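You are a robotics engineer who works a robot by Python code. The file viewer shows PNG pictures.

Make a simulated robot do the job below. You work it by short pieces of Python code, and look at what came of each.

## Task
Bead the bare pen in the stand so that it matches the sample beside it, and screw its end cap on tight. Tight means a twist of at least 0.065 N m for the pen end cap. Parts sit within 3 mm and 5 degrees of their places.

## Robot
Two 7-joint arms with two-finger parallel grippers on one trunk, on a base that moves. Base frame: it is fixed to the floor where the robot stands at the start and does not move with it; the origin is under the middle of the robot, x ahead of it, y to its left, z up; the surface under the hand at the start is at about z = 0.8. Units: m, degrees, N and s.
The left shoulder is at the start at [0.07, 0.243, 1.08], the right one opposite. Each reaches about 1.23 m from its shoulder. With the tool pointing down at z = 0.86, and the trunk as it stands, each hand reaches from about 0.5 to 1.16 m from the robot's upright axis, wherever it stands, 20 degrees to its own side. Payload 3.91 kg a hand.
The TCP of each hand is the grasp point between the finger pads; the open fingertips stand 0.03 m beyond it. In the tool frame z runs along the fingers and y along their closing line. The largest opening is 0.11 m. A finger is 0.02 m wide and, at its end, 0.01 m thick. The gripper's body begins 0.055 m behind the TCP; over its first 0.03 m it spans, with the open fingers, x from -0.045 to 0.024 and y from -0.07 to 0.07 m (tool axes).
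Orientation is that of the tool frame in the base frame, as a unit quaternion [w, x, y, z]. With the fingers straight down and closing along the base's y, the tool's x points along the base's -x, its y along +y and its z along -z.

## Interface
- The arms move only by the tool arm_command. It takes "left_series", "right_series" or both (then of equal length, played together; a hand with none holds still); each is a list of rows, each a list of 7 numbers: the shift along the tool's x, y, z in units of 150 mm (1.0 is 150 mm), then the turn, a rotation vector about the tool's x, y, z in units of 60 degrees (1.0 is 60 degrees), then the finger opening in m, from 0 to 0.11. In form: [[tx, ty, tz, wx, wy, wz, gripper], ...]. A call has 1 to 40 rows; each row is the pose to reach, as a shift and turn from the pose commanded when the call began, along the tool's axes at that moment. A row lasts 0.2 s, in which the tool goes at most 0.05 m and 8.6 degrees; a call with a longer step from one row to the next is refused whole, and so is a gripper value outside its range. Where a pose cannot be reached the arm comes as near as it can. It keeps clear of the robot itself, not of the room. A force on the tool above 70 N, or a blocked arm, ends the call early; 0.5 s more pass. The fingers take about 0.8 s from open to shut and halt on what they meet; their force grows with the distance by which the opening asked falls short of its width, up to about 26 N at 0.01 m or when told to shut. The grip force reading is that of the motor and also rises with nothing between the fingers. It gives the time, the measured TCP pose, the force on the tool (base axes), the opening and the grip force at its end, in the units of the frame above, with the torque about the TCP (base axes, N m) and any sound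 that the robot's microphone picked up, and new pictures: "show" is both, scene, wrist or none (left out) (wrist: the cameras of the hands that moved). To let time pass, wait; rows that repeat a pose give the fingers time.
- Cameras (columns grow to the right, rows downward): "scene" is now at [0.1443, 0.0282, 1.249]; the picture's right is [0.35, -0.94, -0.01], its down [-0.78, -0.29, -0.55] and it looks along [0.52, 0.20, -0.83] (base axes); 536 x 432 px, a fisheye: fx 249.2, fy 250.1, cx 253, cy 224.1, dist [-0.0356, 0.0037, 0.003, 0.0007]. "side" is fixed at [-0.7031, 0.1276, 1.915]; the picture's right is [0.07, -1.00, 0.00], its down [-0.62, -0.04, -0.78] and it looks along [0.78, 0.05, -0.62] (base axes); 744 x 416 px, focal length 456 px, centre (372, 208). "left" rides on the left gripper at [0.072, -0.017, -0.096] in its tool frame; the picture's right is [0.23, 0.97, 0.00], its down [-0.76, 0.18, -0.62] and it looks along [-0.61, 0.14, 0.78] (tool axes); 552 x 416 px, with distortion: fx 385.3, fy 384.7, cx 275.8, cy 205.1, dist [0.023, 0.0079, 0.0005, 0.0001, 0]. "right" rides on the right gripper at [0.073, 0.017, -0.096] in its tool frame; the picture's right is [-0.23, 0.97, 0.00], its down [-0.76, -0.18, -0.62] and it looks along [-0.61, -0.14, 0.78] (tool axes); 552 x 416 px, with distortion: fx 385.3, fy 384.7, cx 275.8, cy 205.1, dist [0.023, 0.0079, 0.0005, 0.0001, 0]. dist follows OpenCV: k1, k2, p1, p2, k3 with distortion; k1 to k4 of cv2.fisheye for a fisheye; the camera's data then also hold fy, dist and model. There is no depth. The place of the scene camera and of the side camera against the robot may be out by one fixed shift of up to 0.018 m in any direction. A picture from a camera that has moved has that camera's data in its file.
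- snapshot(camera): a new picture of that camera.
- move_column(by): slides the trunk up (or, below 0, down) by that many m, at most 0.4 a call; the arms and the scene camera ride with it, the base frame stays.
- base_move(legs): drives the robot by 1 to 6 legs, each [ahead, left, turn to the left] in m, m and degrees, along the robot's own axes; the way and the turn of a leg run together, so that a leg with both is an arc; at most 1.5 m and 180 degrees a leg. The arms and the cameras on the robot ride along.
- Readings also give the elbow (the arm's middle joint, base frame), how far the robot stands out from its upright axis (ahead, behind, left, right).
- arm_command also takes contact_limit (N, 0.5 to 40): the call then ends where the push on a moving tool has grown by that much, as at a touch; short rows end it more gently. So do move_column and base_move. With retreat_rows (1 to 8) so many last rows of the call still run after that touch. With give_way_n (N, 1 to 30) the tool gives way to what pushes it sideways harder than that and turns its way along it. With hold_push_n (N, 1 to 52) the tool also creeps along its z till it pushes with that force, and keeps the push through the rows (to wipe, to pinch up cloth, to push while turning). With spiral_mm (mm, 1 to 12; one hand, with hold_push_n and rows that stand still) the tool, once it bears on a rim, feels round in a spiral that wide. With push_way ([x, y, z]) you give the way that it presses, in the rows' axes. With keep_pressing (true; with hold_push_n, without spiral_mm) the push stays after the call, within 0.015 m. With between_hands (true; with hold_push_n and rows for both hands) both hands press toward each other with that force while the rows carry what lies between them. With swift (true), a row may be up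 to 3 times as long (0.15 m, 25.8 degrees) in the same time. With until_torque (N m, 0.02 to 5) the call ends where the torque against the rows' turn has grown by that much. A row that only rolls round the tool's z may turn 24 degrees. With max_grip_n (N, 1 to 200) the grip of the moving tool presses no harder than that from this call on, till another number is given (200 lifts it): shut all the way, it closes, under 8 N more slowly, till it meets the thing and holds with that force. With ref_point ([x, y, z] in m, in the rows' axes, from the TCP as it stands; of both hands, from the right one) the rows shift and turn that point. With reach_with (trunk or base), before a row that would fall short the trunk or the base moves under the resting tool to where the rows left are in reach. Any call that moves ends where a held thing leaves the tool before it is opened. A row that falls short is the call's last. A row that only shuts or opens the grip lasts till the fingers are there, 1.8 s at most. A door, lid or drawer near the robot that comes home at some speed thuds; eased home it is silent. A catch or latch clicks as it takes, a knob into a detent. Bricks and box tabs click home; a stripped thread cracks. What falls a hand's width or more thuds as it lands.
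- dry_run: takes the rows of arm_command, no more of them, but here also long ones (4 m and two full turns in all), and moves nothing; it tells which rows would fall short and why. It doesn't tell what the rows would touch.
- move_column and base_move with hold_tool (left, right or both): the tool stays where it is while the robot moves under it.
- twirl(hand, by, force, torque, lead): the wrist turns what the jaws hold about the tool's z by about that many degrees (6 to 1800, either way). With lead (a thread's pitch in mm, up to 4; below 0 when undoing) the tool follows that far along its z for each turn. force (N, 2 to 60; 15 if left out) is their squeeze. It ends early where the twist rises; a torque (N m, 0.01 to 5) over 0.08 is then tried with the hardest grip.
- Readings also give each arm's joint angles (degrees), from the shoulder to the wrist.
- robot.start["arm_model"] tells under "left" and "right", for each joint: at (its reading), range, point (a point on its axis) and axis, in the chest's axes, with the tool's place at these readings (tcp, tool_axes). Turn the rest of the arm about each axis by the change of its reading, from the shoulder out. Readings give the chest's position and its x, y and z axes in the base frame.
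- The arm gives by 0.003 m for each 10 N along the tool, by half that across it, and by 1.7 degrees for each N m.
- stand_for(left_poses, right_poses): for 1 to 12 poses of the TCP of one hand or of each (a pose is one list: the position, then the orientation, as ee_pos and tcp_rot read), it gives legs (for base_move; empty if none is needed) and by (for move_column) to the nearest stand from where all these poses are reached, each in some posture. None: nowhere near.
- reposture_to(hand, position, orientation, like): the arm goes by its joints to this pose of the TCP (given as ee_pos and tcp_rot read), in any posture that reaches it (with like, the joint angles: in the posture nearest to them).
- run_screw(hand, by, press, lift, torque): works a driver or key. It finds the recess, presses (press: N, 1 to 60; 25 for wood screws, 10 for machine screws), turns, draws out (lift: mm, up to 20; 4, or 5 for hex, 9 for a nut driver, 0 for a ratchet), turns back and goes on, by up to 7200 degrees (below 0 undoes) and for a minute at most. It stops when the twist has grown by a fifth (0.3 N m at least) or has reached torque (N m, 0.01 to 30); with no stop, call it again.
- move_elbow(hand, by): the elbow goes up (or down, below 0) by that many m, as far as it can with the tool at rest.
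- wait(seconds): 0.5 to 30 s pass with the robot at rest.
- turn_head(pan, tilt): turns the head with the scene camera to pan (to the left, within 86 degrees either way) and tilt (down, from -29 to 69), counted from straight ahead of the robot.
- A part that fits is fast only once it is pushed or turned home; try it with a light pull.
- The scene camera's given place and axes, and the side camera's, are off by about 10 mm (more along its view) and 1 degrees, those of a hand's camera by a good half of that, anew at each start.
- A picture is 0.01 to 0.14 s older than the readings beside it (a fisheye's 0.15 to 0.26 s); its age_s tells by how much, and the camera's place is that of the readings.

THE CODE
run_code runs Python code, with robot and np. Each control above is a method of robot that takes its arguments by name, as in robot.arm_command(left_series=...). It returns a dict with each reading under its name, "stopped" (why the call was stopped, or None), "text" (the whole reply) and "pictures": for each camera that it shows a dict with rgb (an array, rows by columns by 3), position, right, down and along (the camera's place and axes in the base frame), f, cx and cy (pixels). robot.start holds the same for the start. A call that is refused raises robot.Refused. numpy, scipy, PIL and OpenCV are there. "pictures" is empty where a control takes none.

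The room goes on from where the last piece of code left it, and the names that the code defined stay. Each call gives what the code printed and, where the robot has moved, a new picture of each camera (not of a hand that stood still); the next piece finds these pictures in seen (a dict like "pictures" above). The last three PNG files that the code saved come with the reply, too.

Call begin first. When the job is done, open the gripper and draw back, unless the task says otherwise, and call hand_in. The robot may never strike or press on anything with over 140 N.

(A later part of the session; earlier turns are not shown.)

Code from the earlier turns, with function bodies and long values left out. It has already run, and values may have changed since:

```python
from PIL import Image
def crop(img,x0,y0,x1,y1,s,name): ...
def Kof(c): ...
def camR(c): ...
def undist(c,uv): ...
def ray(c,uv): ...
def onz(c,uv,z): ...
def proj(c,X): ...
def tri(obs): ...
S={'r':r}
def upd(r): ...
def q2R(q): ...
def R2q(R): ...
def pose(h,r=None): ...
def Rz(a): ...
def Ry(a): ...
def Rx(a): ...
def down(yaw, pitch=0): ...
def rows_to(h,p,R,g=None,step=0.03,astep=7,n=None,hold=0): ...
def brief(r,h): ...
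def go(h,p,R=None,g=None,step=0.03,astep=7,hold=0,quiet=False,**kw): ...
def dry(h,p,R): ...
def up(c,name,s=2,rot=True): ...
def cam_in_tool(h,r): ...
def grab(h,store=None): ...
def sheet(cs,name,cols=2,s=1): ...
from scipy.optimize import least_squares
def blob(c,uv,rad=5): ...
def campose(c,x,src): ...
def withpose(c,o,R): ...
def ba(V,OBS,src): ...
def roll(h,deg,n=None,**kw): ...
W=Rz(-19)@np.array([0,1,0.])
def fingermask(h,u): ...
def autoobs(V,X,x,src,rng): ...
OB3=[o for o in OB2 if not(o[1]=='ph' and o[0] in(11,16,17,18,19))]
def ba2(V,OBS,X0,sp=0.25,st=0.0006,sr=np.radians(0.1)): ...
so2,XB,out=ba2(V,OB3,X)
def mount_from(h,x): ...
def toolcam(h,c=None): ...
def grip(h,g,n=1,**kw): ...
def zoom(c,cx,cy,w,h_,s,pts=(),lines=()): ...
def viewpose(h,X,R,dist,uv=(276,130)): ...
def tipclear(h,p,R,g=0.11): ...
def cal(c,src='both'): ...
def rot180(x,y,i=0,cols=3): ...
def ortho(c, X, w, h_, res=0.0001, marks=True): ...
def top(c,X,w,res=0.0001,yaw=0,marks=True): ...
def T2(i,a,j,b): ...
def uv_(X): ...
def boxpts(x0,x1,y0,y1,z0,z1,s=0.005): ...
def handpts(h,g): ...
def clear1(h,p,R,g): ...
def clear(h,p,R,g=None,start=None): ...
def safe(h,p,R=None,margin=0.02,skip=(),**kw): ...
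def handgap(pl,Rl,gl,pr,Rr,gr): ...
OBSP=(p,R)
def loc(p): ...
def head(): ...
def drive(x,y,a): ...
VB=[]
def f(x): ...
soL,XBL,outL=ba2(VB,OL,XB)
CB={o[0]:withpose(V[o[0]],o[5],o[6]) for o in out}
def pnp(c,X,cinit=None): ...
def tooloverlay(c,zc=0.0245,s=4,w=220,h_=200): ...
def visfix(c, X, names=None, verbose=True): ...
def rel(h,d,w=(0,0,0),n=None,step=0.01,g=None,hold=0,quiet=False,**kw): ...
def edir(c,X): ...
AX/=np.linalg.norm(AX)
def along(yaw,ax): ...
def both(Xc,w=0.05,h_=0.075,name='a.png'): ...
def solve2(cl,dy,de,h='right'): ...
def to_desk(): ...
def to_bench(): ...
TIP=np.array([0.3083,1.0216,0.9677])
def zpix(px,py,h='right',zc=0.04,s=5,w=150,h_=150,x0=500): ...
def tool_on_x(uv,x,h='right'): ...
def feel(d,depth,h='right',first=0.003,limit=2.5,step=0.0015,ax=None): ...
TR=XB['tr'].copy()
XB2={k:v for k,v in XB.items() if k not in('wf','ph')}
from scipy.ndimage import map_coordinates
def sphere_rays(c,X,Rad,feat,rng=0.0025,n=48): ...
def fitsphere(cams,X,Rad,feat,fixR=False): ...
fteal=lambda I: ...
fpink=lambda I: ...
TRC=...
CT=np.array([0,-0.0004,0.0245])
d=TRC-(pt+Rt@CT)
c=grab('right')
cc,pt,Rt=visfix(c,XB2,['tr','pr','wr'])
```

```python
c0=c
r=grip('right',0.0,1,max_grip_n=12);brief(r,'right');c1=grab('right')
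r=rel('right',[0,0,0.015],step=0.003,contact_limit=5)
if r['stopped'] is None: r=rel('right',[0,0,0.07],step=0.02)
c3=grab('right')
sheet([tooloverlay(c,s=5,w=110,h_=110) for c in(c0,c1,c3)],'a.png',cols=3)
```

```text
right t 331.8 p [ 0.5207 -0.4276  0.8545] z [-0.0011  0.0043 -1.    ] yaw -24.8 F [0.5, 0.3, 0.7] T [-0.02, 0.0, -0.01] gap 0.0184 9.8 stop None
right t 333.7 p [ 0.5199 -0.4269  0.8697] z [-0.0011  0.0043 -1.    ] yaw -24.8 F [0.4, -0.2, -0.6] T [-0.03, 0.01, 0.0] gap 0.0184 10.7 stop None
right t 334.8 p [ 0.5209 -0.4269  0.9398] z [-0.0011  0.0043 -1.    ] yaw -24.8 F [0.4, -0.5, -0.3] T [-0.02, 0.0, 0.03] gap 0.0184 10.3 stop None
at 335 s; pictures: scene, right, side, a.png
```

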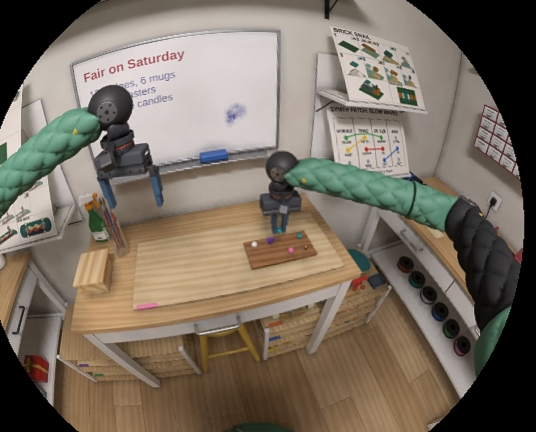

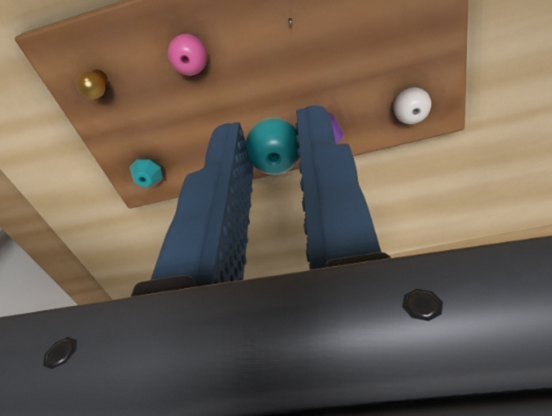

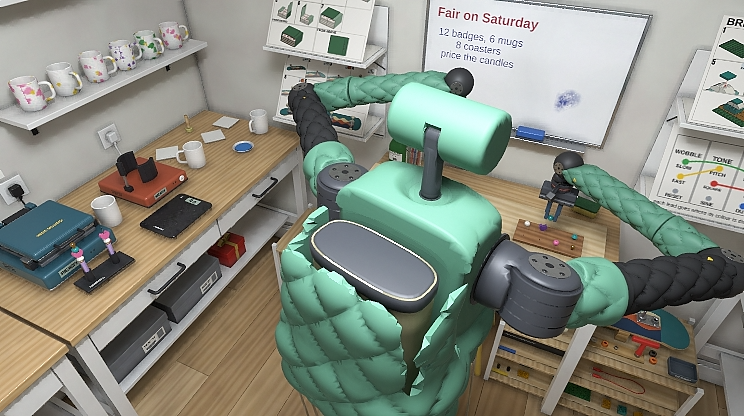

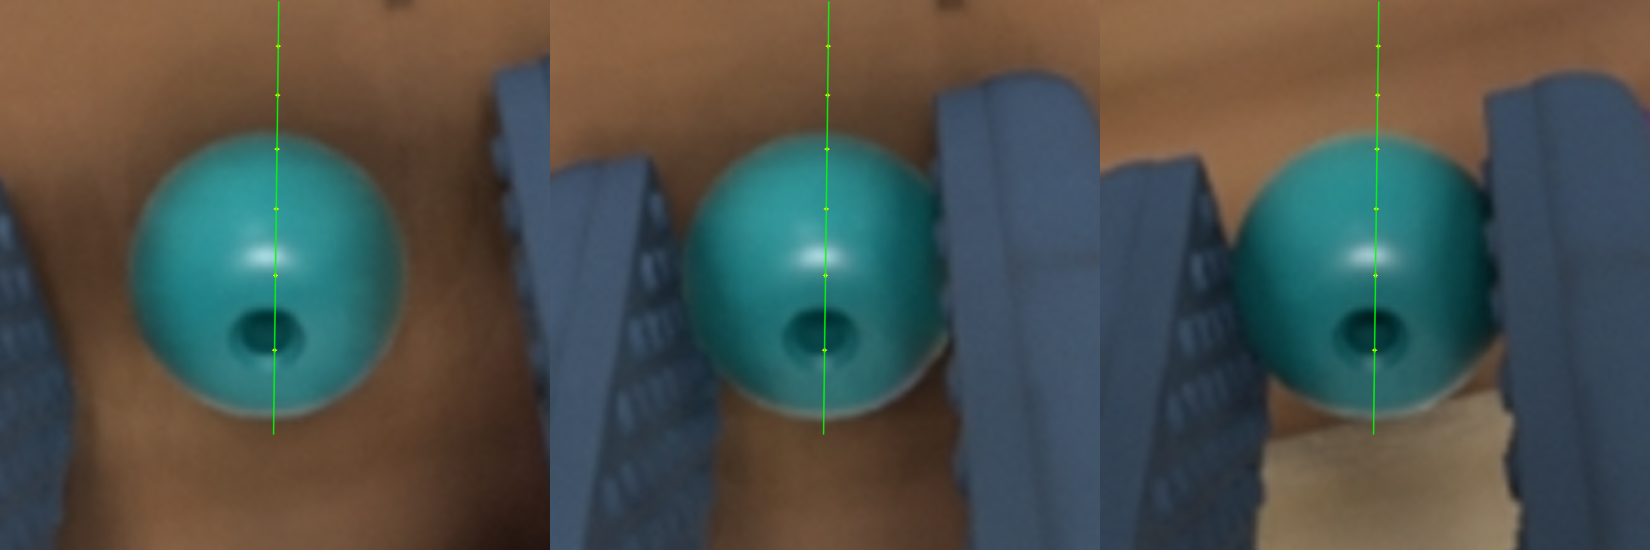

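```python
to_bench()
r=safe('left',OBSP[0]-0.06*W+[0,0,0.06],OBSP[1],quiet=True)
r=safe('left',OBSP[0],OBSP[1],margin=0.04)
Rb=along(-25.7,AX); BT=np.array([0.0003,-0.0003,0.0335])
ph=TIP+AX*0.022-Rb@BT
r=safe('right',[0.33,1.04,1.15],Rb,quiet=True)
r=safe('right',ph+AX*0.04,Rb)
r=rel('right',ph-pose('right')[0],step=0.012,contact_limit=3)
cl,cr=both(TIP+[0,0,0.008])
```

```text
drive None [-0.0534, 0.0803, -0.0]
drive None [-0.0162, 0.2834, 68.1]
right t 345.2 p [0.4285 0.7498 1.1504] z [ 0.0053  0.0034 -1.    ] yaw 28.5 F [-0.1, -0.1, 0.3] T [0.02, -0.04, 0.02] gap 0.0184 10.0 stop None
left t 350.3 p [0.254  0.9073 0.9982] z [ 0.3769  0.7253 -0.576 ] yaw 62.1 F [0.0, 0.2, -0.7] T [0.01, 0.05, 0.0] gap 0.1099 0.1 stop None
right t 354.9 p [0.3121 1.0227 1.0632] z [-0.0319 -0.005  -0.9995] yaw -25.7 F [-0.2, 0.4, 0.6] T [0.0, -0.01, 0.03] gap 0.0184 10.7 stop None
right t 357.0 p [0.3094 1.0219 1.0233] z [-0.0319 -0.005  -0.9995] yaw -25.7 F [-0.9, 0.5, -0.5] T [0.02, -0.03, 0.0] gap 0.0184 10.0 stop None
at 358 s; pictures: scene, right, left, side, a.png
```

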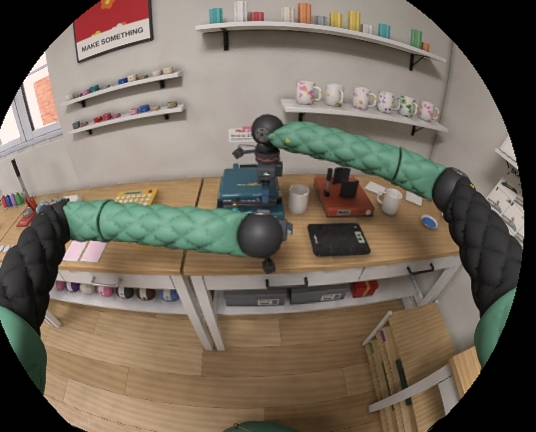

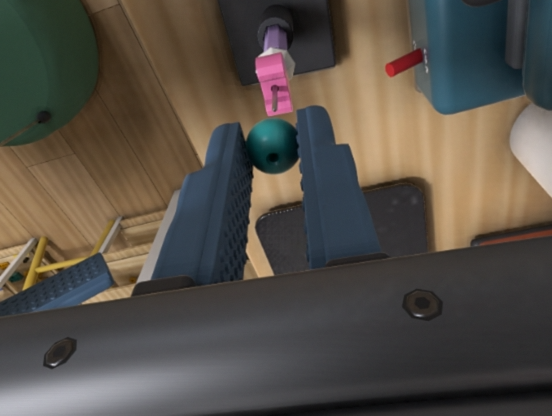

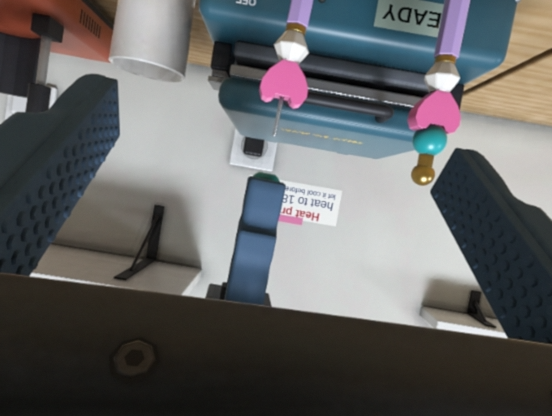

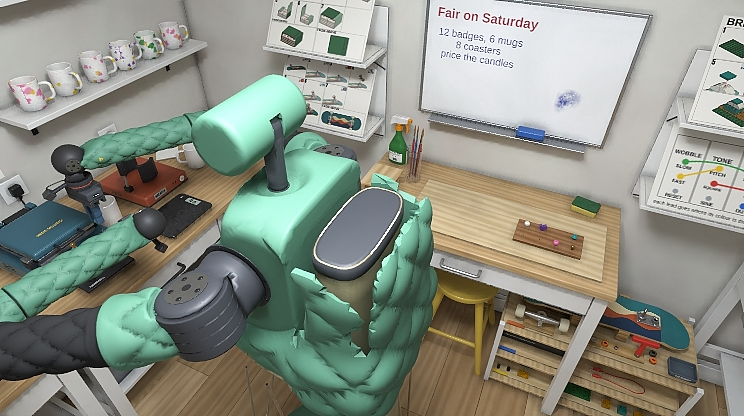

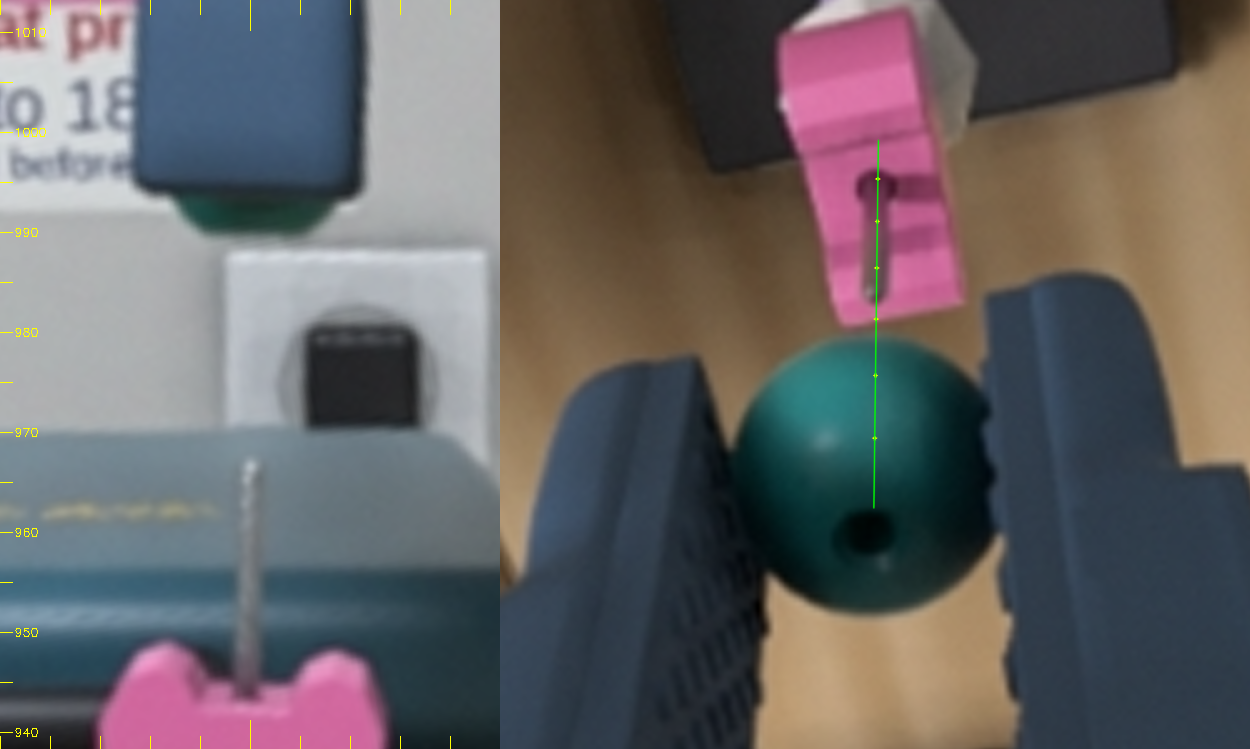

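```python
r=rel('right',solve2(cl,0.0001,0.0003)-AX*0.0185,contact_limit=3)
cl,cr=both(TIP+[0,0,0.0])
```

```text
right t 359.1 p [0.3076 1.0224 1.0059] z [-0.0319 -0.005  -0.9995] yaw -25.7 F [-0.1, 0.5, 0.2] T [0.01, 0.01, 0.01] gap 0.0184 10.5 stop None
at 360 s; pictures: scene, right, side, a.png
```

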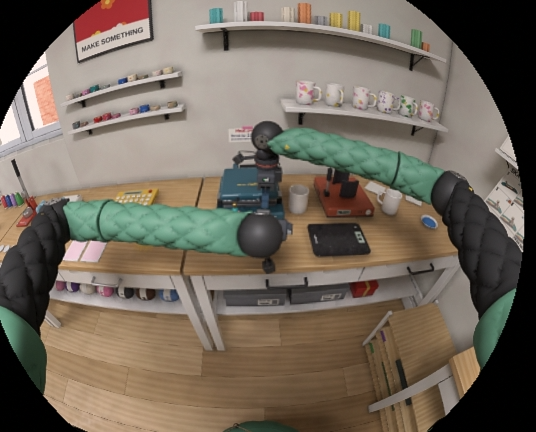

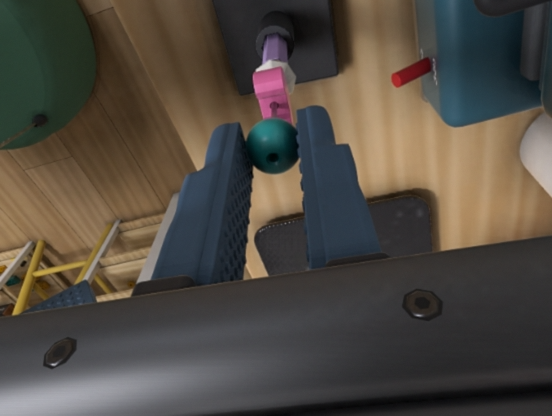

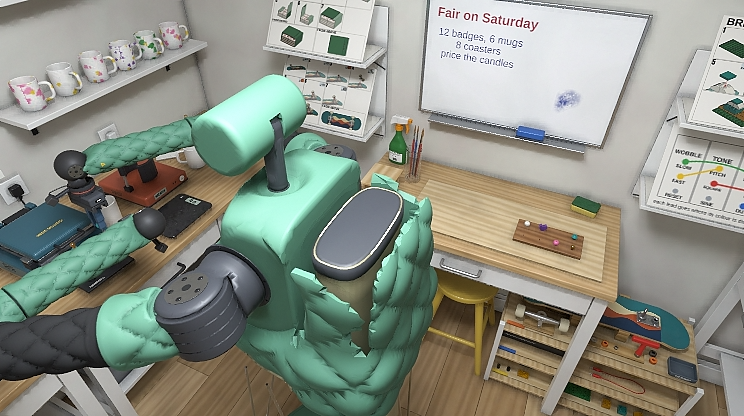

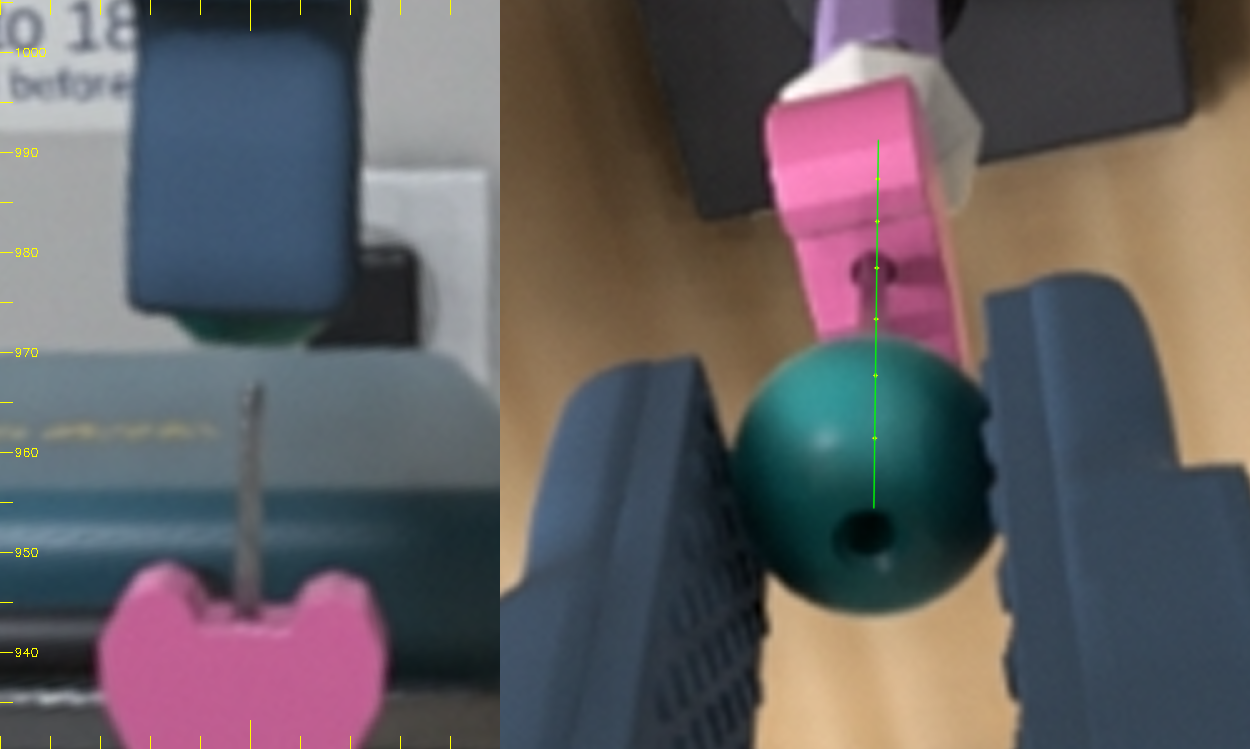

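```python
r=feel(solve2(cl,0.0,0.0003),0.011,first=0.001)
cl,cr=both(TIP+[0,0,0.0],name='a.png');brief(S['r'],'right')
if r['stopped'] is None:
    r=feel([0,0,0],0.0152,first=0.002,step=0.002)
    cl,cr=both(TIP+[0,0,-0.02],name='b.png');brief(S['r'],'right')
```

```text
right t 362.1 p [0.3089 1.0223 0.9937] z [-0.0319 -0.005  -0.9995] yaw -25.7 F [-0.4, 0.0, -0.1] T [-0.02, 0.01, 0.01] gap 0.0184 10.4 stop None
right t 363.1 p [0.3089 1.0223 0.9938] z [-0.0319 -0.005  -0.9995] yaw -25.7 F [-0.2, 0.0, 0.1] T [0.01, -0.04, 0.01] gap 0.0184 10.3 stop None
right t 365.2 p [0.3091 1.0208 0.9791] z [-0.0319 -0.005  -0.9995] yaw -25.7 F [0.0, 0.1, -0.3] T [0.0, -0.02, -0.04] gap 0.0184 10.7 stop None
right t 366.2 p [0.3092 1.0207 0.9791] z [-0.0319 -0.005  -0.9995] yaw -25.7 F [0.1, 0.1, 0.1] T [-0.03, -0.01, -0.02] gap 0.0184 10.2 stop None
at 366 s; pictures: scene, right, side, a.png, b.png
```

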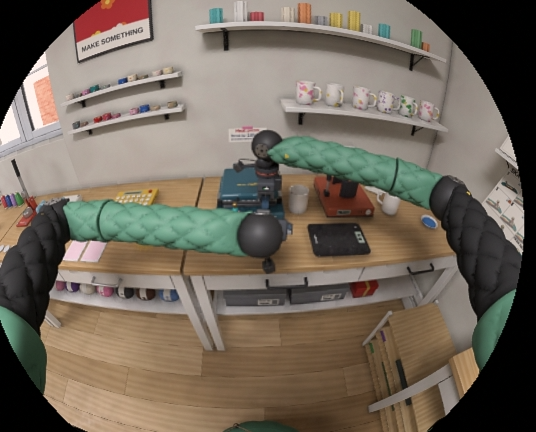

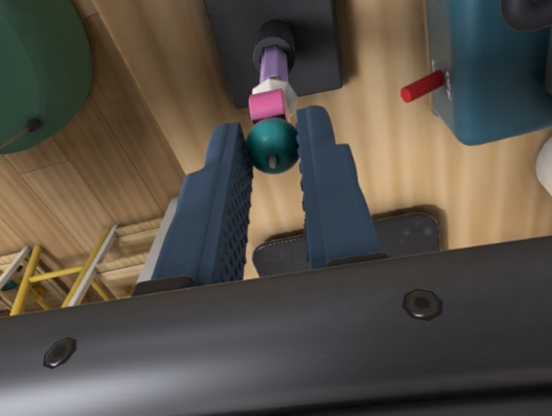

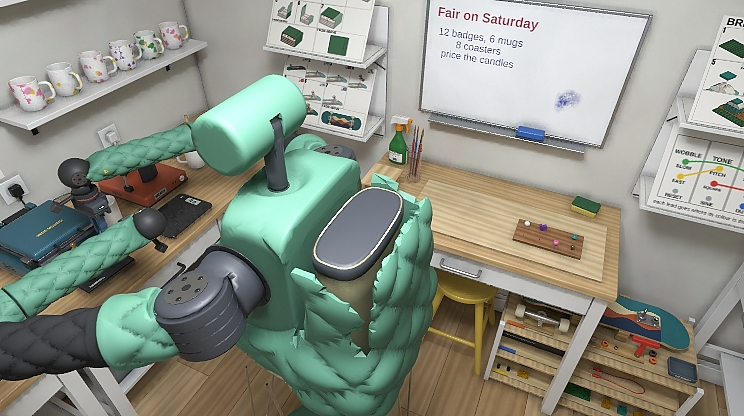

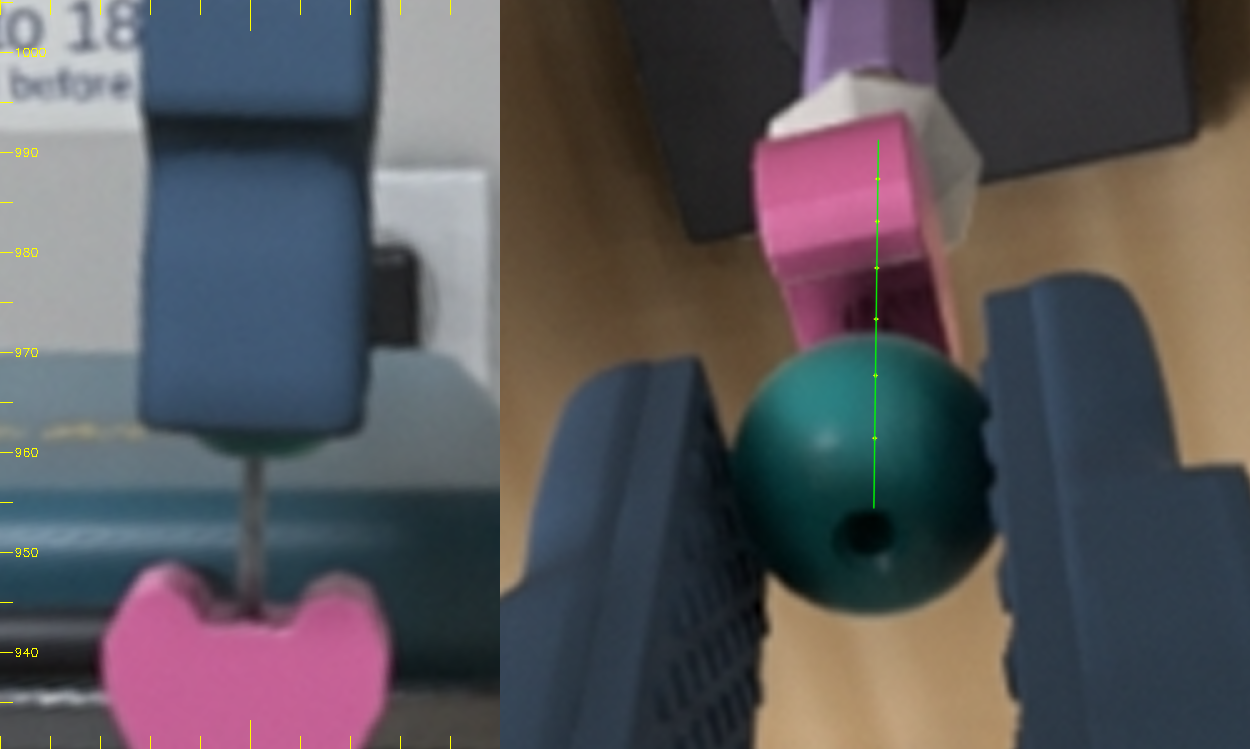

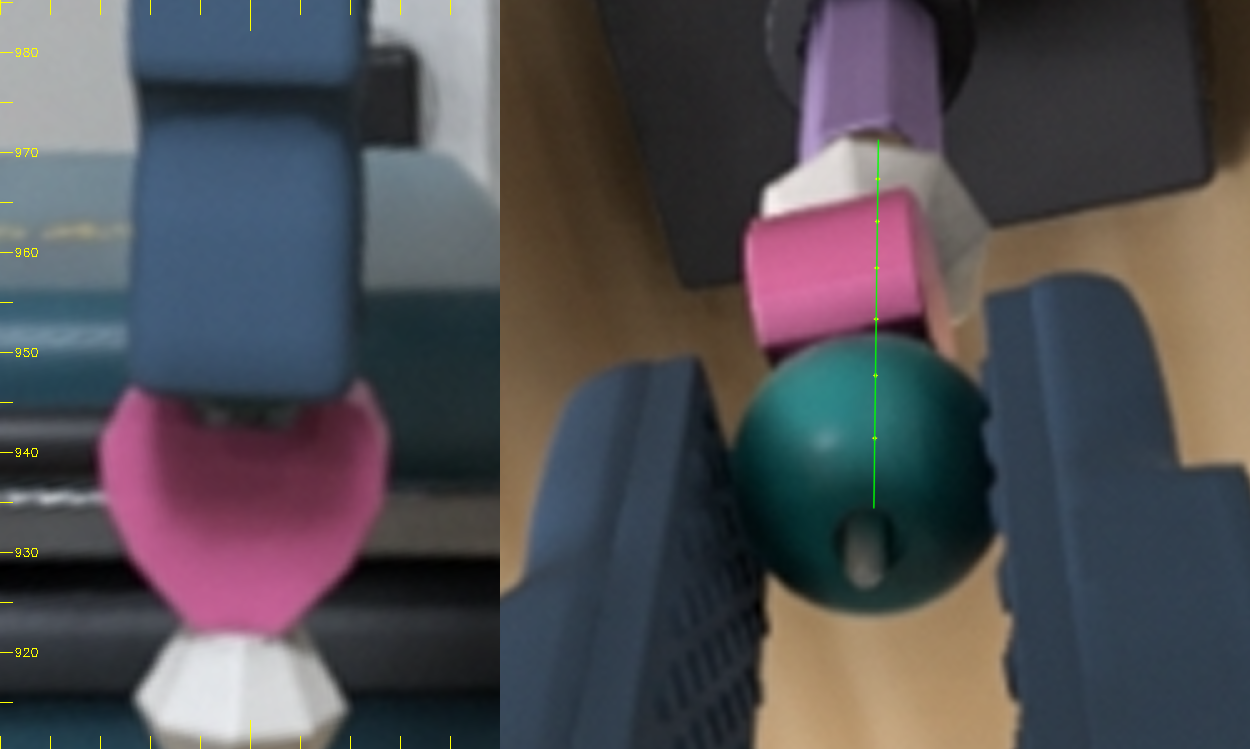

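```python
r=grip('right',0.032,2);brief(r,'right')
r=rel('right',AX*0.06,step=0.01,contact_limit=4)
cr=cal(grab('right'))
r=rel('right',[0,0,0.08],step=0.03)
cl=cal(grab('left'))
sheet([ortho(cl,[0.308,1.0215,0.935],0.04,0.11,0.000125),ortho(cl,[0.222,1.06,0.935],0.04,0.11,0.000125)],'a.png',cols=2)
# the cap on the board, from the earlier views
fgold=lambda I:(I[...,1]-I[...,2])
X0,e=tri([(CB[1],(696-552,70)),(CB[4],(127,104)),(CB[12],(408,954-832)),(CB[11],(877-552,603-416))]);print(X0,e)
CAP=X0
CBL={o[0]:withpose(VB[o[0]],o[5],o[6]) for o in outL}
sheet([ortho(CB[i],CAP-[0,0,0.005],0.03,0.04,0.000125) for i in(2,7,10,11,12,9)],'b.png',cols=6)
```

```text
right t 367.0 p [0.3093 1.0209 0.9795] z [-0.0319 -0.005  -0.9995] yaw -25.7 F [0.0, -0.4, -0.6] T [-0.04, 0.02, -0.03] gap 0.0318 0.2 stop None
right t 369.9 p [0.3117 1.0231 1.0381] z [-0.0319 -0.005  -0.9995] yaw -25.7 F [-0.3, 0.2, -0.2] T [-0.01, 0.01, 0.0] gap 0.0318 0.1 stop None
right t 371.5 p [0.3108 1.023  1.1184] z [-0.0319 -0.005  -0.9995] yaw -25.7 F [-0.7, -0.2, -0.6] T [0.0, 0.04, 0.01] gap 0.0318 0.1 stop None
[ 0.4689 -0.5109  0.8333] [0.00015351593186532295, 0.00024625726700826955, 0.00022530984549865585, 0.0005224714585823653]
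at 372 s; pictures: scene, right, side, a.png, b.png
```

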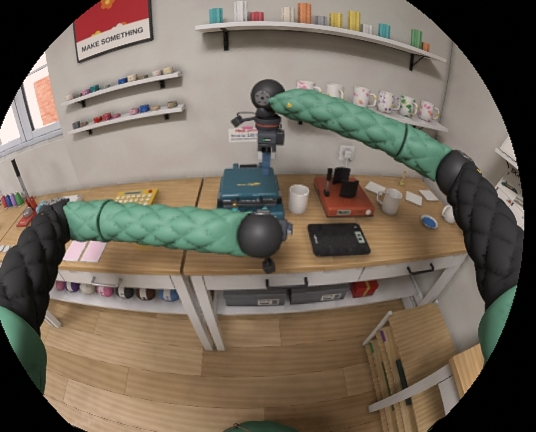

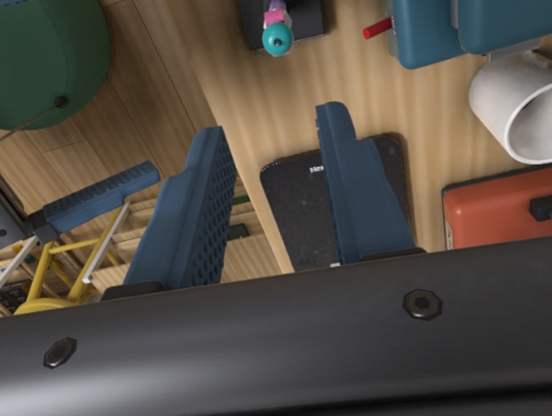

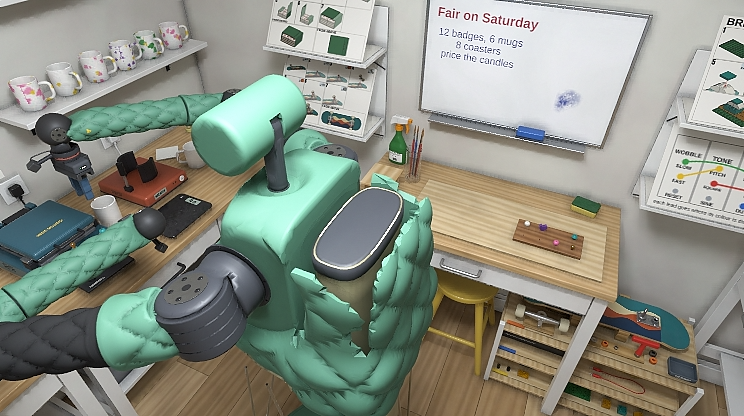

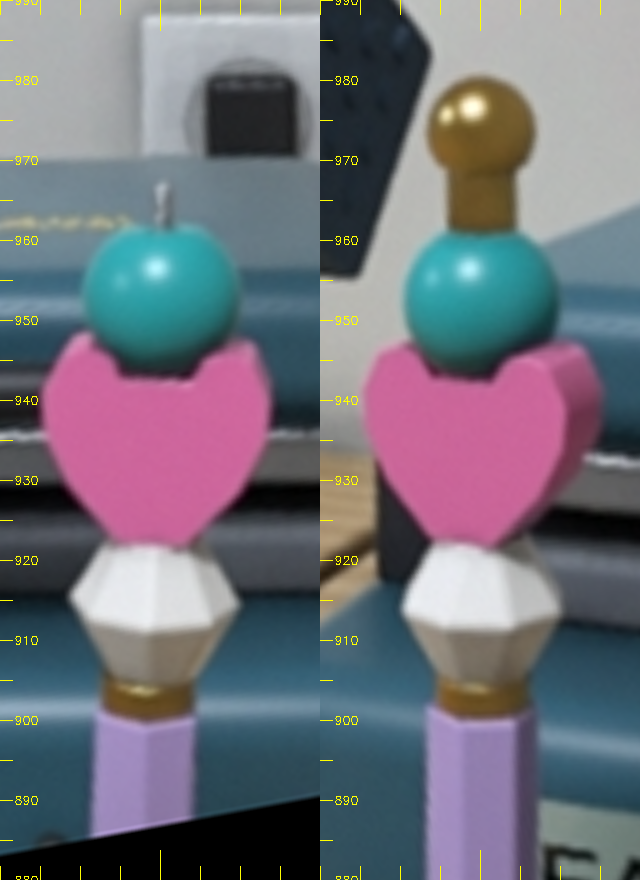

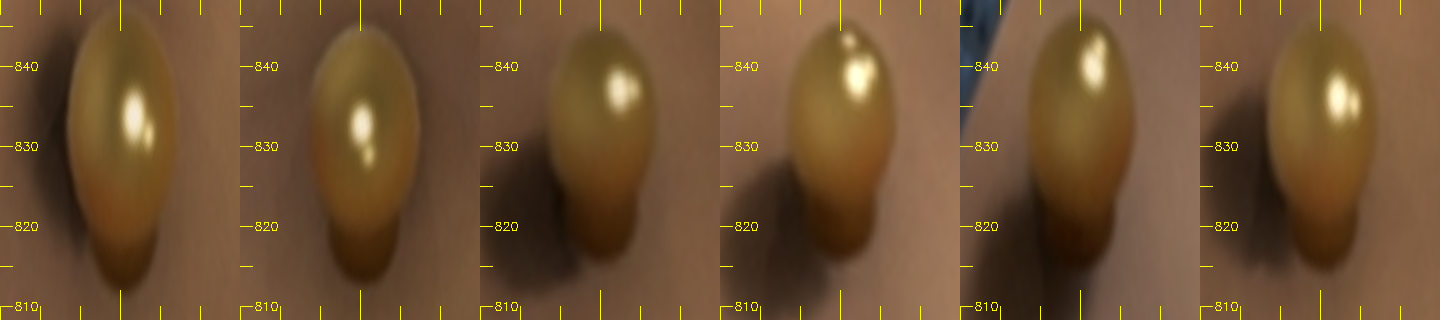

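```python
r=upd(robot.wait(seconds=2));print(r['text']);print([k for k in r.keys()])
SOCK=np.array([0.3045,1.0208,0.845])
for yaw,pit in[(64,55),(70,60),(76,60),(70,70)]:
    R=down(yaw,pit);p=SOCK-R[:,2]*0.018
    print(yaw,pit,p,{k:round(float(v),3) for k,v in clear1('left',p,R,0.04).items() if v<0.08});dry('left',p,R)
    print('hand gap',min(handgap(p,R,0.022,np.array([0.3085,1.0216,1.0]),down(y),0.022) for y in range(0,360,30)))
print('obs gap',min(handgap(*pose('left'),0.11,np.array([0.3085,1.0216,1.0]),down(y),0.022) for y in range(0,360,15)))
```

```text
clock: 374.0
left_ee_pos: [0.2537, 0.9085, 0.9976]
left_tcp_rot: [0.394, -0.458, 0.76, 0.239]
left_ft_force: [0.7, 0.0, 0.6]
left_mean force: [0.02, -0.11, -0.15]
left_ft_torque: [0.01, 0.02, -0.02]
left_finger_gap: 0.1099
left_finger_force: 0.1
left_joint angles: [77.1, 31.5, -94.9, 127.4, -161.3, 89.2, -87.8]
left_elbow: [-0.2798, 0.9682, 1.1457]
right_ee_pos: [0.3107, 1.0229, 1.1186]
right_tcp_rot: [-0.015, 0.222, 0.975, -0.006]
right_ft_force: [-0.8, -0.7, -0.3]
right_mean force: [0.23, -0.01, 0.11]
right_ft_torque: [0.04, 0.01, -0.01]
right_finger_gap: 0.0318
right_finger_force: 0.1
right_joint angles: [87.3, 28.9, -79.6, 94.9, -90.6, 98.0, -20.1]
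right_elbow: [0.6273, 0.6316, 1.2391]
trunk travel left (down, up): [-0.703, 0.237]
robot x, y, heading: [-0.0162, 0.2834, 68.0]
stands out: [0.868, 0.27, 0.572, 0.558]
chest position: [-0.0136, 0.2962, 1.2536]
chest axes: [[0.3696, 0.9291, -0.0106], [-0.9292, 0.3696, 0.0], [0.004, 0.0098, 0.9999]]
head pan, tilt: [-0.1, 39.9]
['stopped', 'text', 'clock', 'left_ee_pos', 'left_tcp_rot', 'left_ft_force', 'left_mean force', 'left_ft_torque', 'left_finger_gap', 'left_finger_force', 'left_joint angles', 'left_elbow', 'right_ee_pos', 'right_tcp_rot', 'right_ft_force', 'right_mean force', 'right_ft_torque', 'right_finger_gap', 'right_finger_force', 'right_joint angles', 'right_elbow', 'trunk travel left (down, up)', 'robot x, y, heading', 'stands out', 'chest position', 'chest axes', 'head pan, tilt', 'pictures']
64 55 [0.298  1.0075 0.8553] {'sample': 0.023, 'bare': 0.01, 'hot': 0.061, 'sw': 0.048, 'bench': 0.023}
every row is in reach
hand gap 0.04433185500780132
70 60 [0.2992 1.0062 0.854 ] {'sample': 0.031, 'bare': 0.01, 'hot': 0.064, 'sw': 0.045, 'bench': 0.015}
every row is in reach
hand gap 0.05165201639654858
76 60 [0.3007 1.0057 0.854 ] {'sample': 0.032, 'bare': 0.01, 'hot': 0.062, 'sw': 0.042, 'bench': 0.011}
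every row is in reach
hand gap 0.051574486899128406
70 70 [0.2987 1.0049 0.8512] {'sample': 0.031, 'bare': 0.01, 'hot': 0.065, 'sw': 0.046, 'bench': 0.0}
every row is in reach
hand gap 0.0650596274957905
obs gap 0.03437385888515776
at 374 s; pictures: scene, side
```

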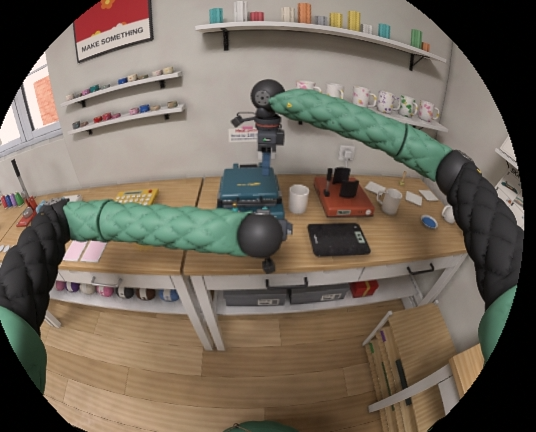

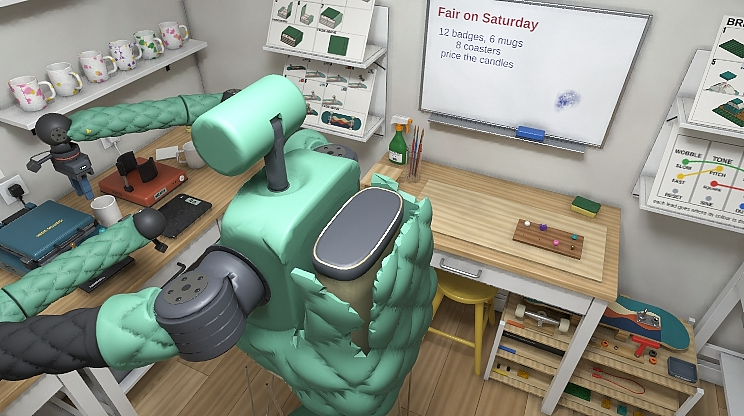

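```python
to_desk()
XB2={k:v for k,v in XB.items() if k not in('wf','ph','tr')}
cams=[CB[i] for i in CB if not fingermask('right',proj(CB[i],CAP)[0]) and proj(CB[i],CAP)[0][1]>18]
Xs,Rs,e=fitsphere(cams,CAP,0.0066,lambda I:(I[...,1]-I[...,2])/(I[...,1]+I[...,2]+1)*100);print(len(cams),Xs,Rs,e)
r=safe('right',[CAP[0]-0.02,CAP[1],1.03],down(-25),quiet=True)
r=safe('right',[CAP[0],CAP[1],0.925],down(-25),g=0.028,margin=0.02)
r=rel('right',np.array([CAP[0],CAP[1],0.886])-pose('right')[0],step=0.012,contact_limit=4)
c=grab('right');print({n:proj(cal(c),p)[0] for n,p in XB2.items()})
Image.fromarray(np.hstack([tooloverlay(c,s=3.5),top(cal(c),Xs,0.07,0.0001,-25)[:700]])).save('a.png')
```

```text
drive None [-0.0164, 0.2847, -0.1]
drive None [-0.058, 0.082, -35.0]
code49:11: RuntimeWarning: invalid value encountered in scalar divide
  w=np.clip(g-0.5*g[k],0,None)*(abs(np.arange(41)-k)<8);rr=(w*rs).sum()/w.sum()
Traceback (most recent call last):
  File "code57", line 5, in <module>
    Xs,Rs,e=fitsphere(cams,CAP,0.0066,lambda I:(I[...,1]-I[...,2])/(I[...,1]+I[...,2]+1)*100);print(len(cams),Xs,Rs,e)
            ~~~~~~~~~^^^^^^^^^^^^^^^^^^^^^^^^^^^^^^^^^^^^^^^^^^^^^^^^^^^^^^^^^^^^^^^^^^^^^^^^
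  File "code49", line 18, in fitsphere
    so=least_squares(lambda x:np.linalg.norm(np.cross(x[:3]-O,D),axis=1)-(Rad if fixR else x[3]),[*X,Rad],loss='cauchy',f_scale=0.0002,x_scale=0.001)
ValueError: Residuals are not finite in the initial point.
at 388 s; pictures: scene, right, left, side
```

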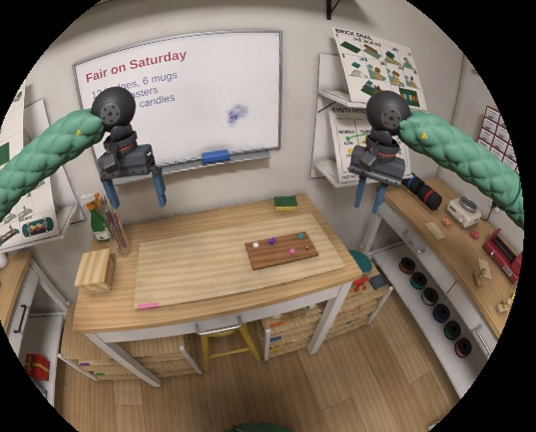

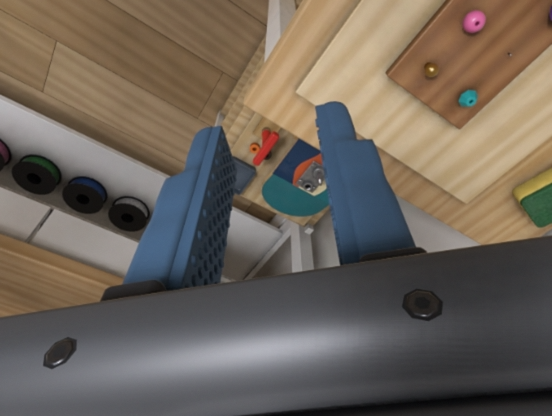

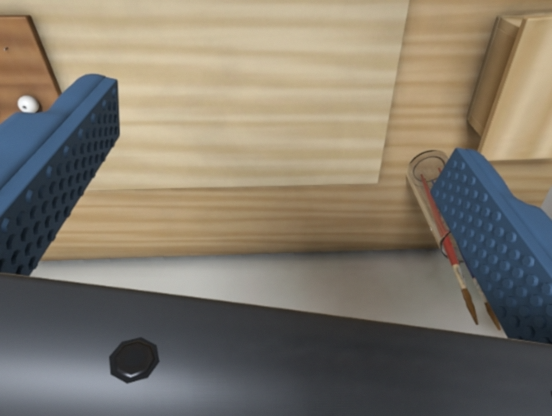

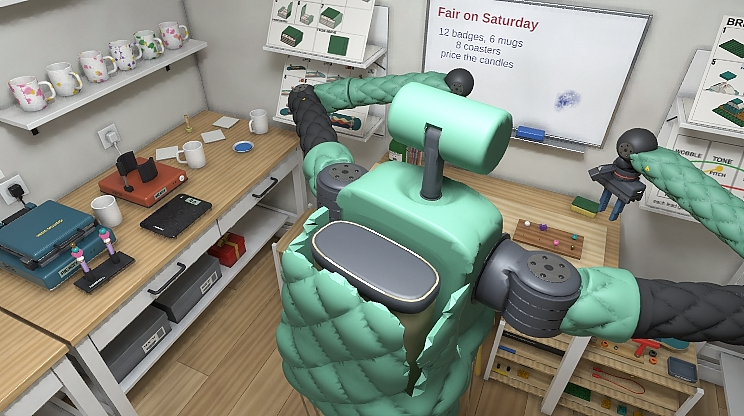

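```python
A=np.array([edir(CB[i],CAP)[:2] for i in(2,7,10,11,12,9)]);b=np.array([0.19,0.56,0.3,0.12,0.19,0.37])*1e-3
dl=np.linalg.lstsq(A,b,rcond=None)[0];print(dl,A@dl-b)
CAPC=np.array([CAP[0]+dl[0],CAP[1]+dl[1],0.833])
r=safe('right',[CAPC[0]-0.02,CAPC[1],1.03],down(-25),quiet=True)
r=safe('right',[CAPC[0],CAPC[1],0.925],down(-25),g=0.028,margin=0.02)
r=rel('right',np.array([CAPC[0],CAPC[1],0.886])-pose('right')[0],step=0.012,contact_limit=4)
c=grab('right');print({n:proj(cal(c),p)[0] for n,p in XB2.items()})
Image.fromarray(np.hstack([tooloverlay(c,s=3.5),top(cal(c),CAPC,0.07,0.0001,-25)[:700]])).save('a.png')
```

```text
[-0.0004 -0.    ] [ 0.0002 -0.0003 -0.      0.     -0.0002 -0.    ]
right t 392.1 p [ 0.4679 -0.5138  0.9234] z [ 0.003  -0.0048 -1.    ] yaw -25.1 F [-0.5, 0.5, 0.0] T [0.02, 0.03, 0.01] gap 0.0274 0.0 stop None
right t 394.3 p [ 0.47   -0.5096  0.8851] z [ 0.003  -0.0048 -1.    ] yaw -25.1 F [0.8, -0.4, 0.0] T [-0.03, 0.03, -0.01] gap 0.0274 0.0 stop None
{'pr': array([411.5181,  76.6144]), 'pu': array([554.227 , 176.7588]), 'tf': array([304.4894, 223.1814]), 'wr': array([704.9398, 140.7353])}
at 395 s; pictures: scene, right, side, a.png
```

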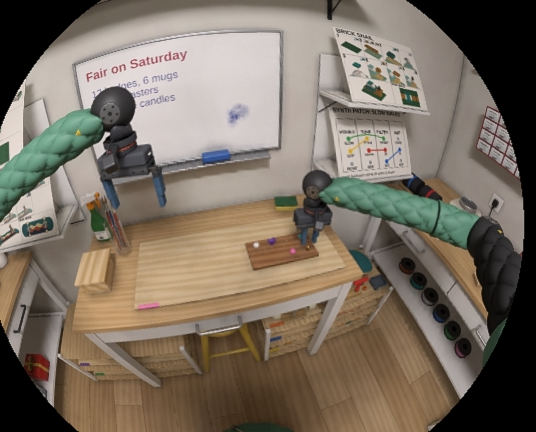

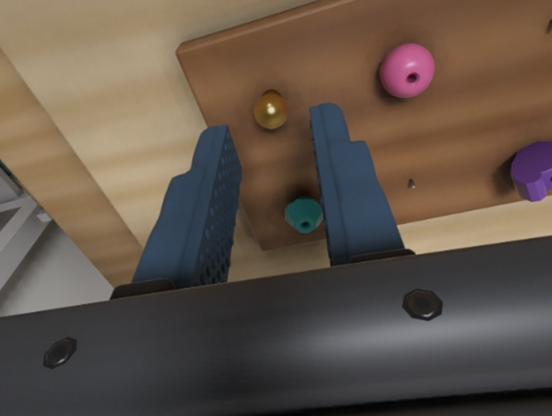

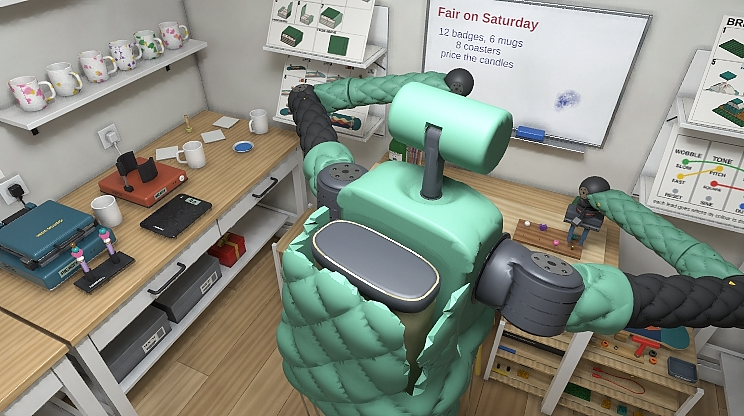

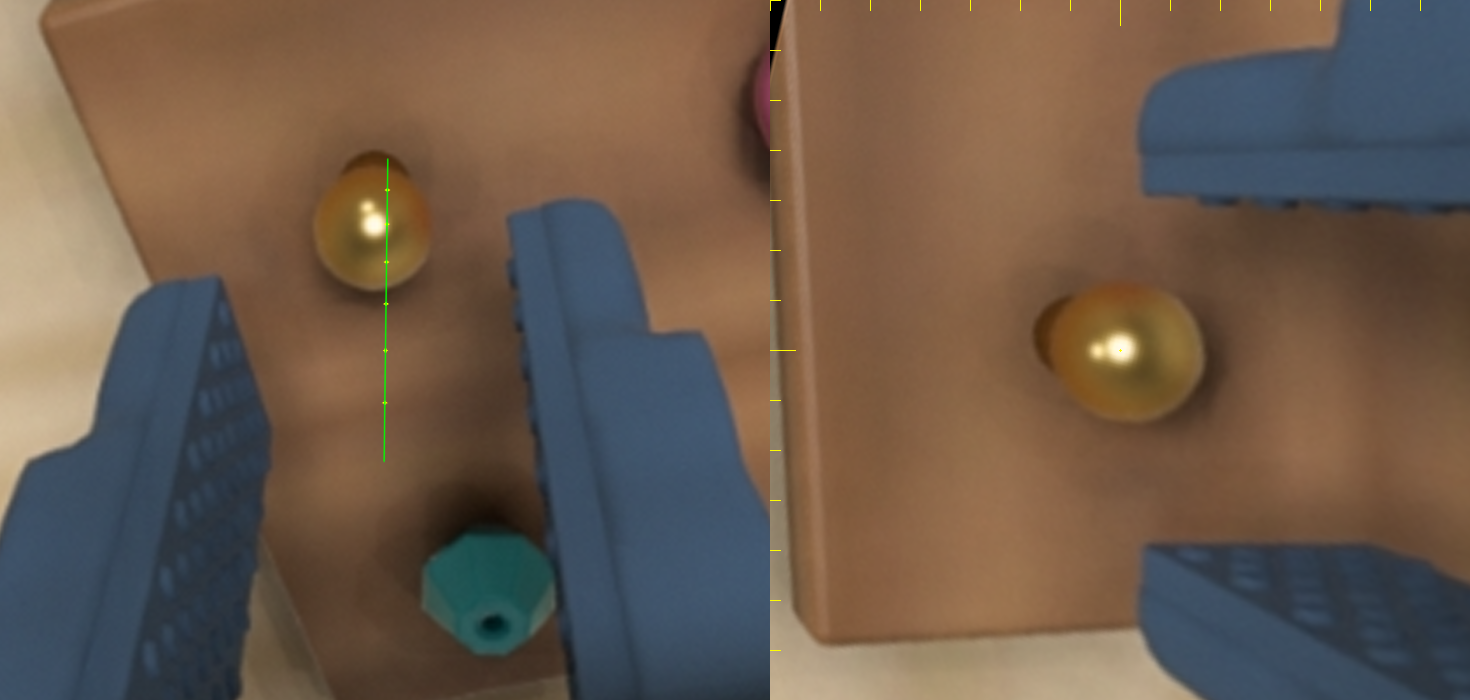

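```python
CT=np.array([0,-0.0003,0.0245])
cc,pt,Rt=visfix(c,XB2,['tf','pr']);print('cap in tool',Rt.T@(CAPC-pt),Rt[:,2])
t1=top(cc,CAPC,0.03,0.00006,-25)
d=CAPC-(pt+Rt@CT);print(d)
r=rel('right',[d[0],d[1],d[2]+0.007],step=0.008,contact_limit=4)
c=grab('right');cc,pt,Rt=visfix(c,XB2,['tf','pr']);print('cap in tool',Rt.T@(CAPC-pt),Rt[:,2])
t2=top(cc,CAPC,0.03,0.00006,-25)
Image.fromarray(np.hstack([t1[:500],t2[:500],tooloverlay(c,s=5,w=110,h_=100)[:500]])).save('a.png')
```

```text
visfix ['pr', 'tf'] shift mm [-0.0963 -0.023  -0.546 ] res 0.09742820911077388 tcp [ 0.4698 -0.5098  0.8852] read [ 0.4701 -0.5095  0.8852]
cap in tool [ 0.0009 -0.0014  0.0522] [ 0.0028 -0.0048 -1.    ]
[-0.0012 -0.0007 -0.0277]
right t 396.1 p [ 0.4684 -0.5098  0.8647] z [ 0.003  -0.0048 -1.    ] yaw -25.1 F [0.5, 0.5, 0.0] T [0.01, 0.02, -0.02] gap 0.0274 0.0 stop None
visfix ['pr', 'tf'] shift mm [ 0.1013 -0.2327 -0.4491] res 0.06949554074981279 tcp [ 0.4683 -0.5101  0.8644] read [ 0.4684 -0.5099  0.8649]
cap in tool [-0.0004 -0.0006  0.0314] [ 0.0026 -0.0043 -1.    ]
at 397 s; pictures: scene, right, side, a.png
```

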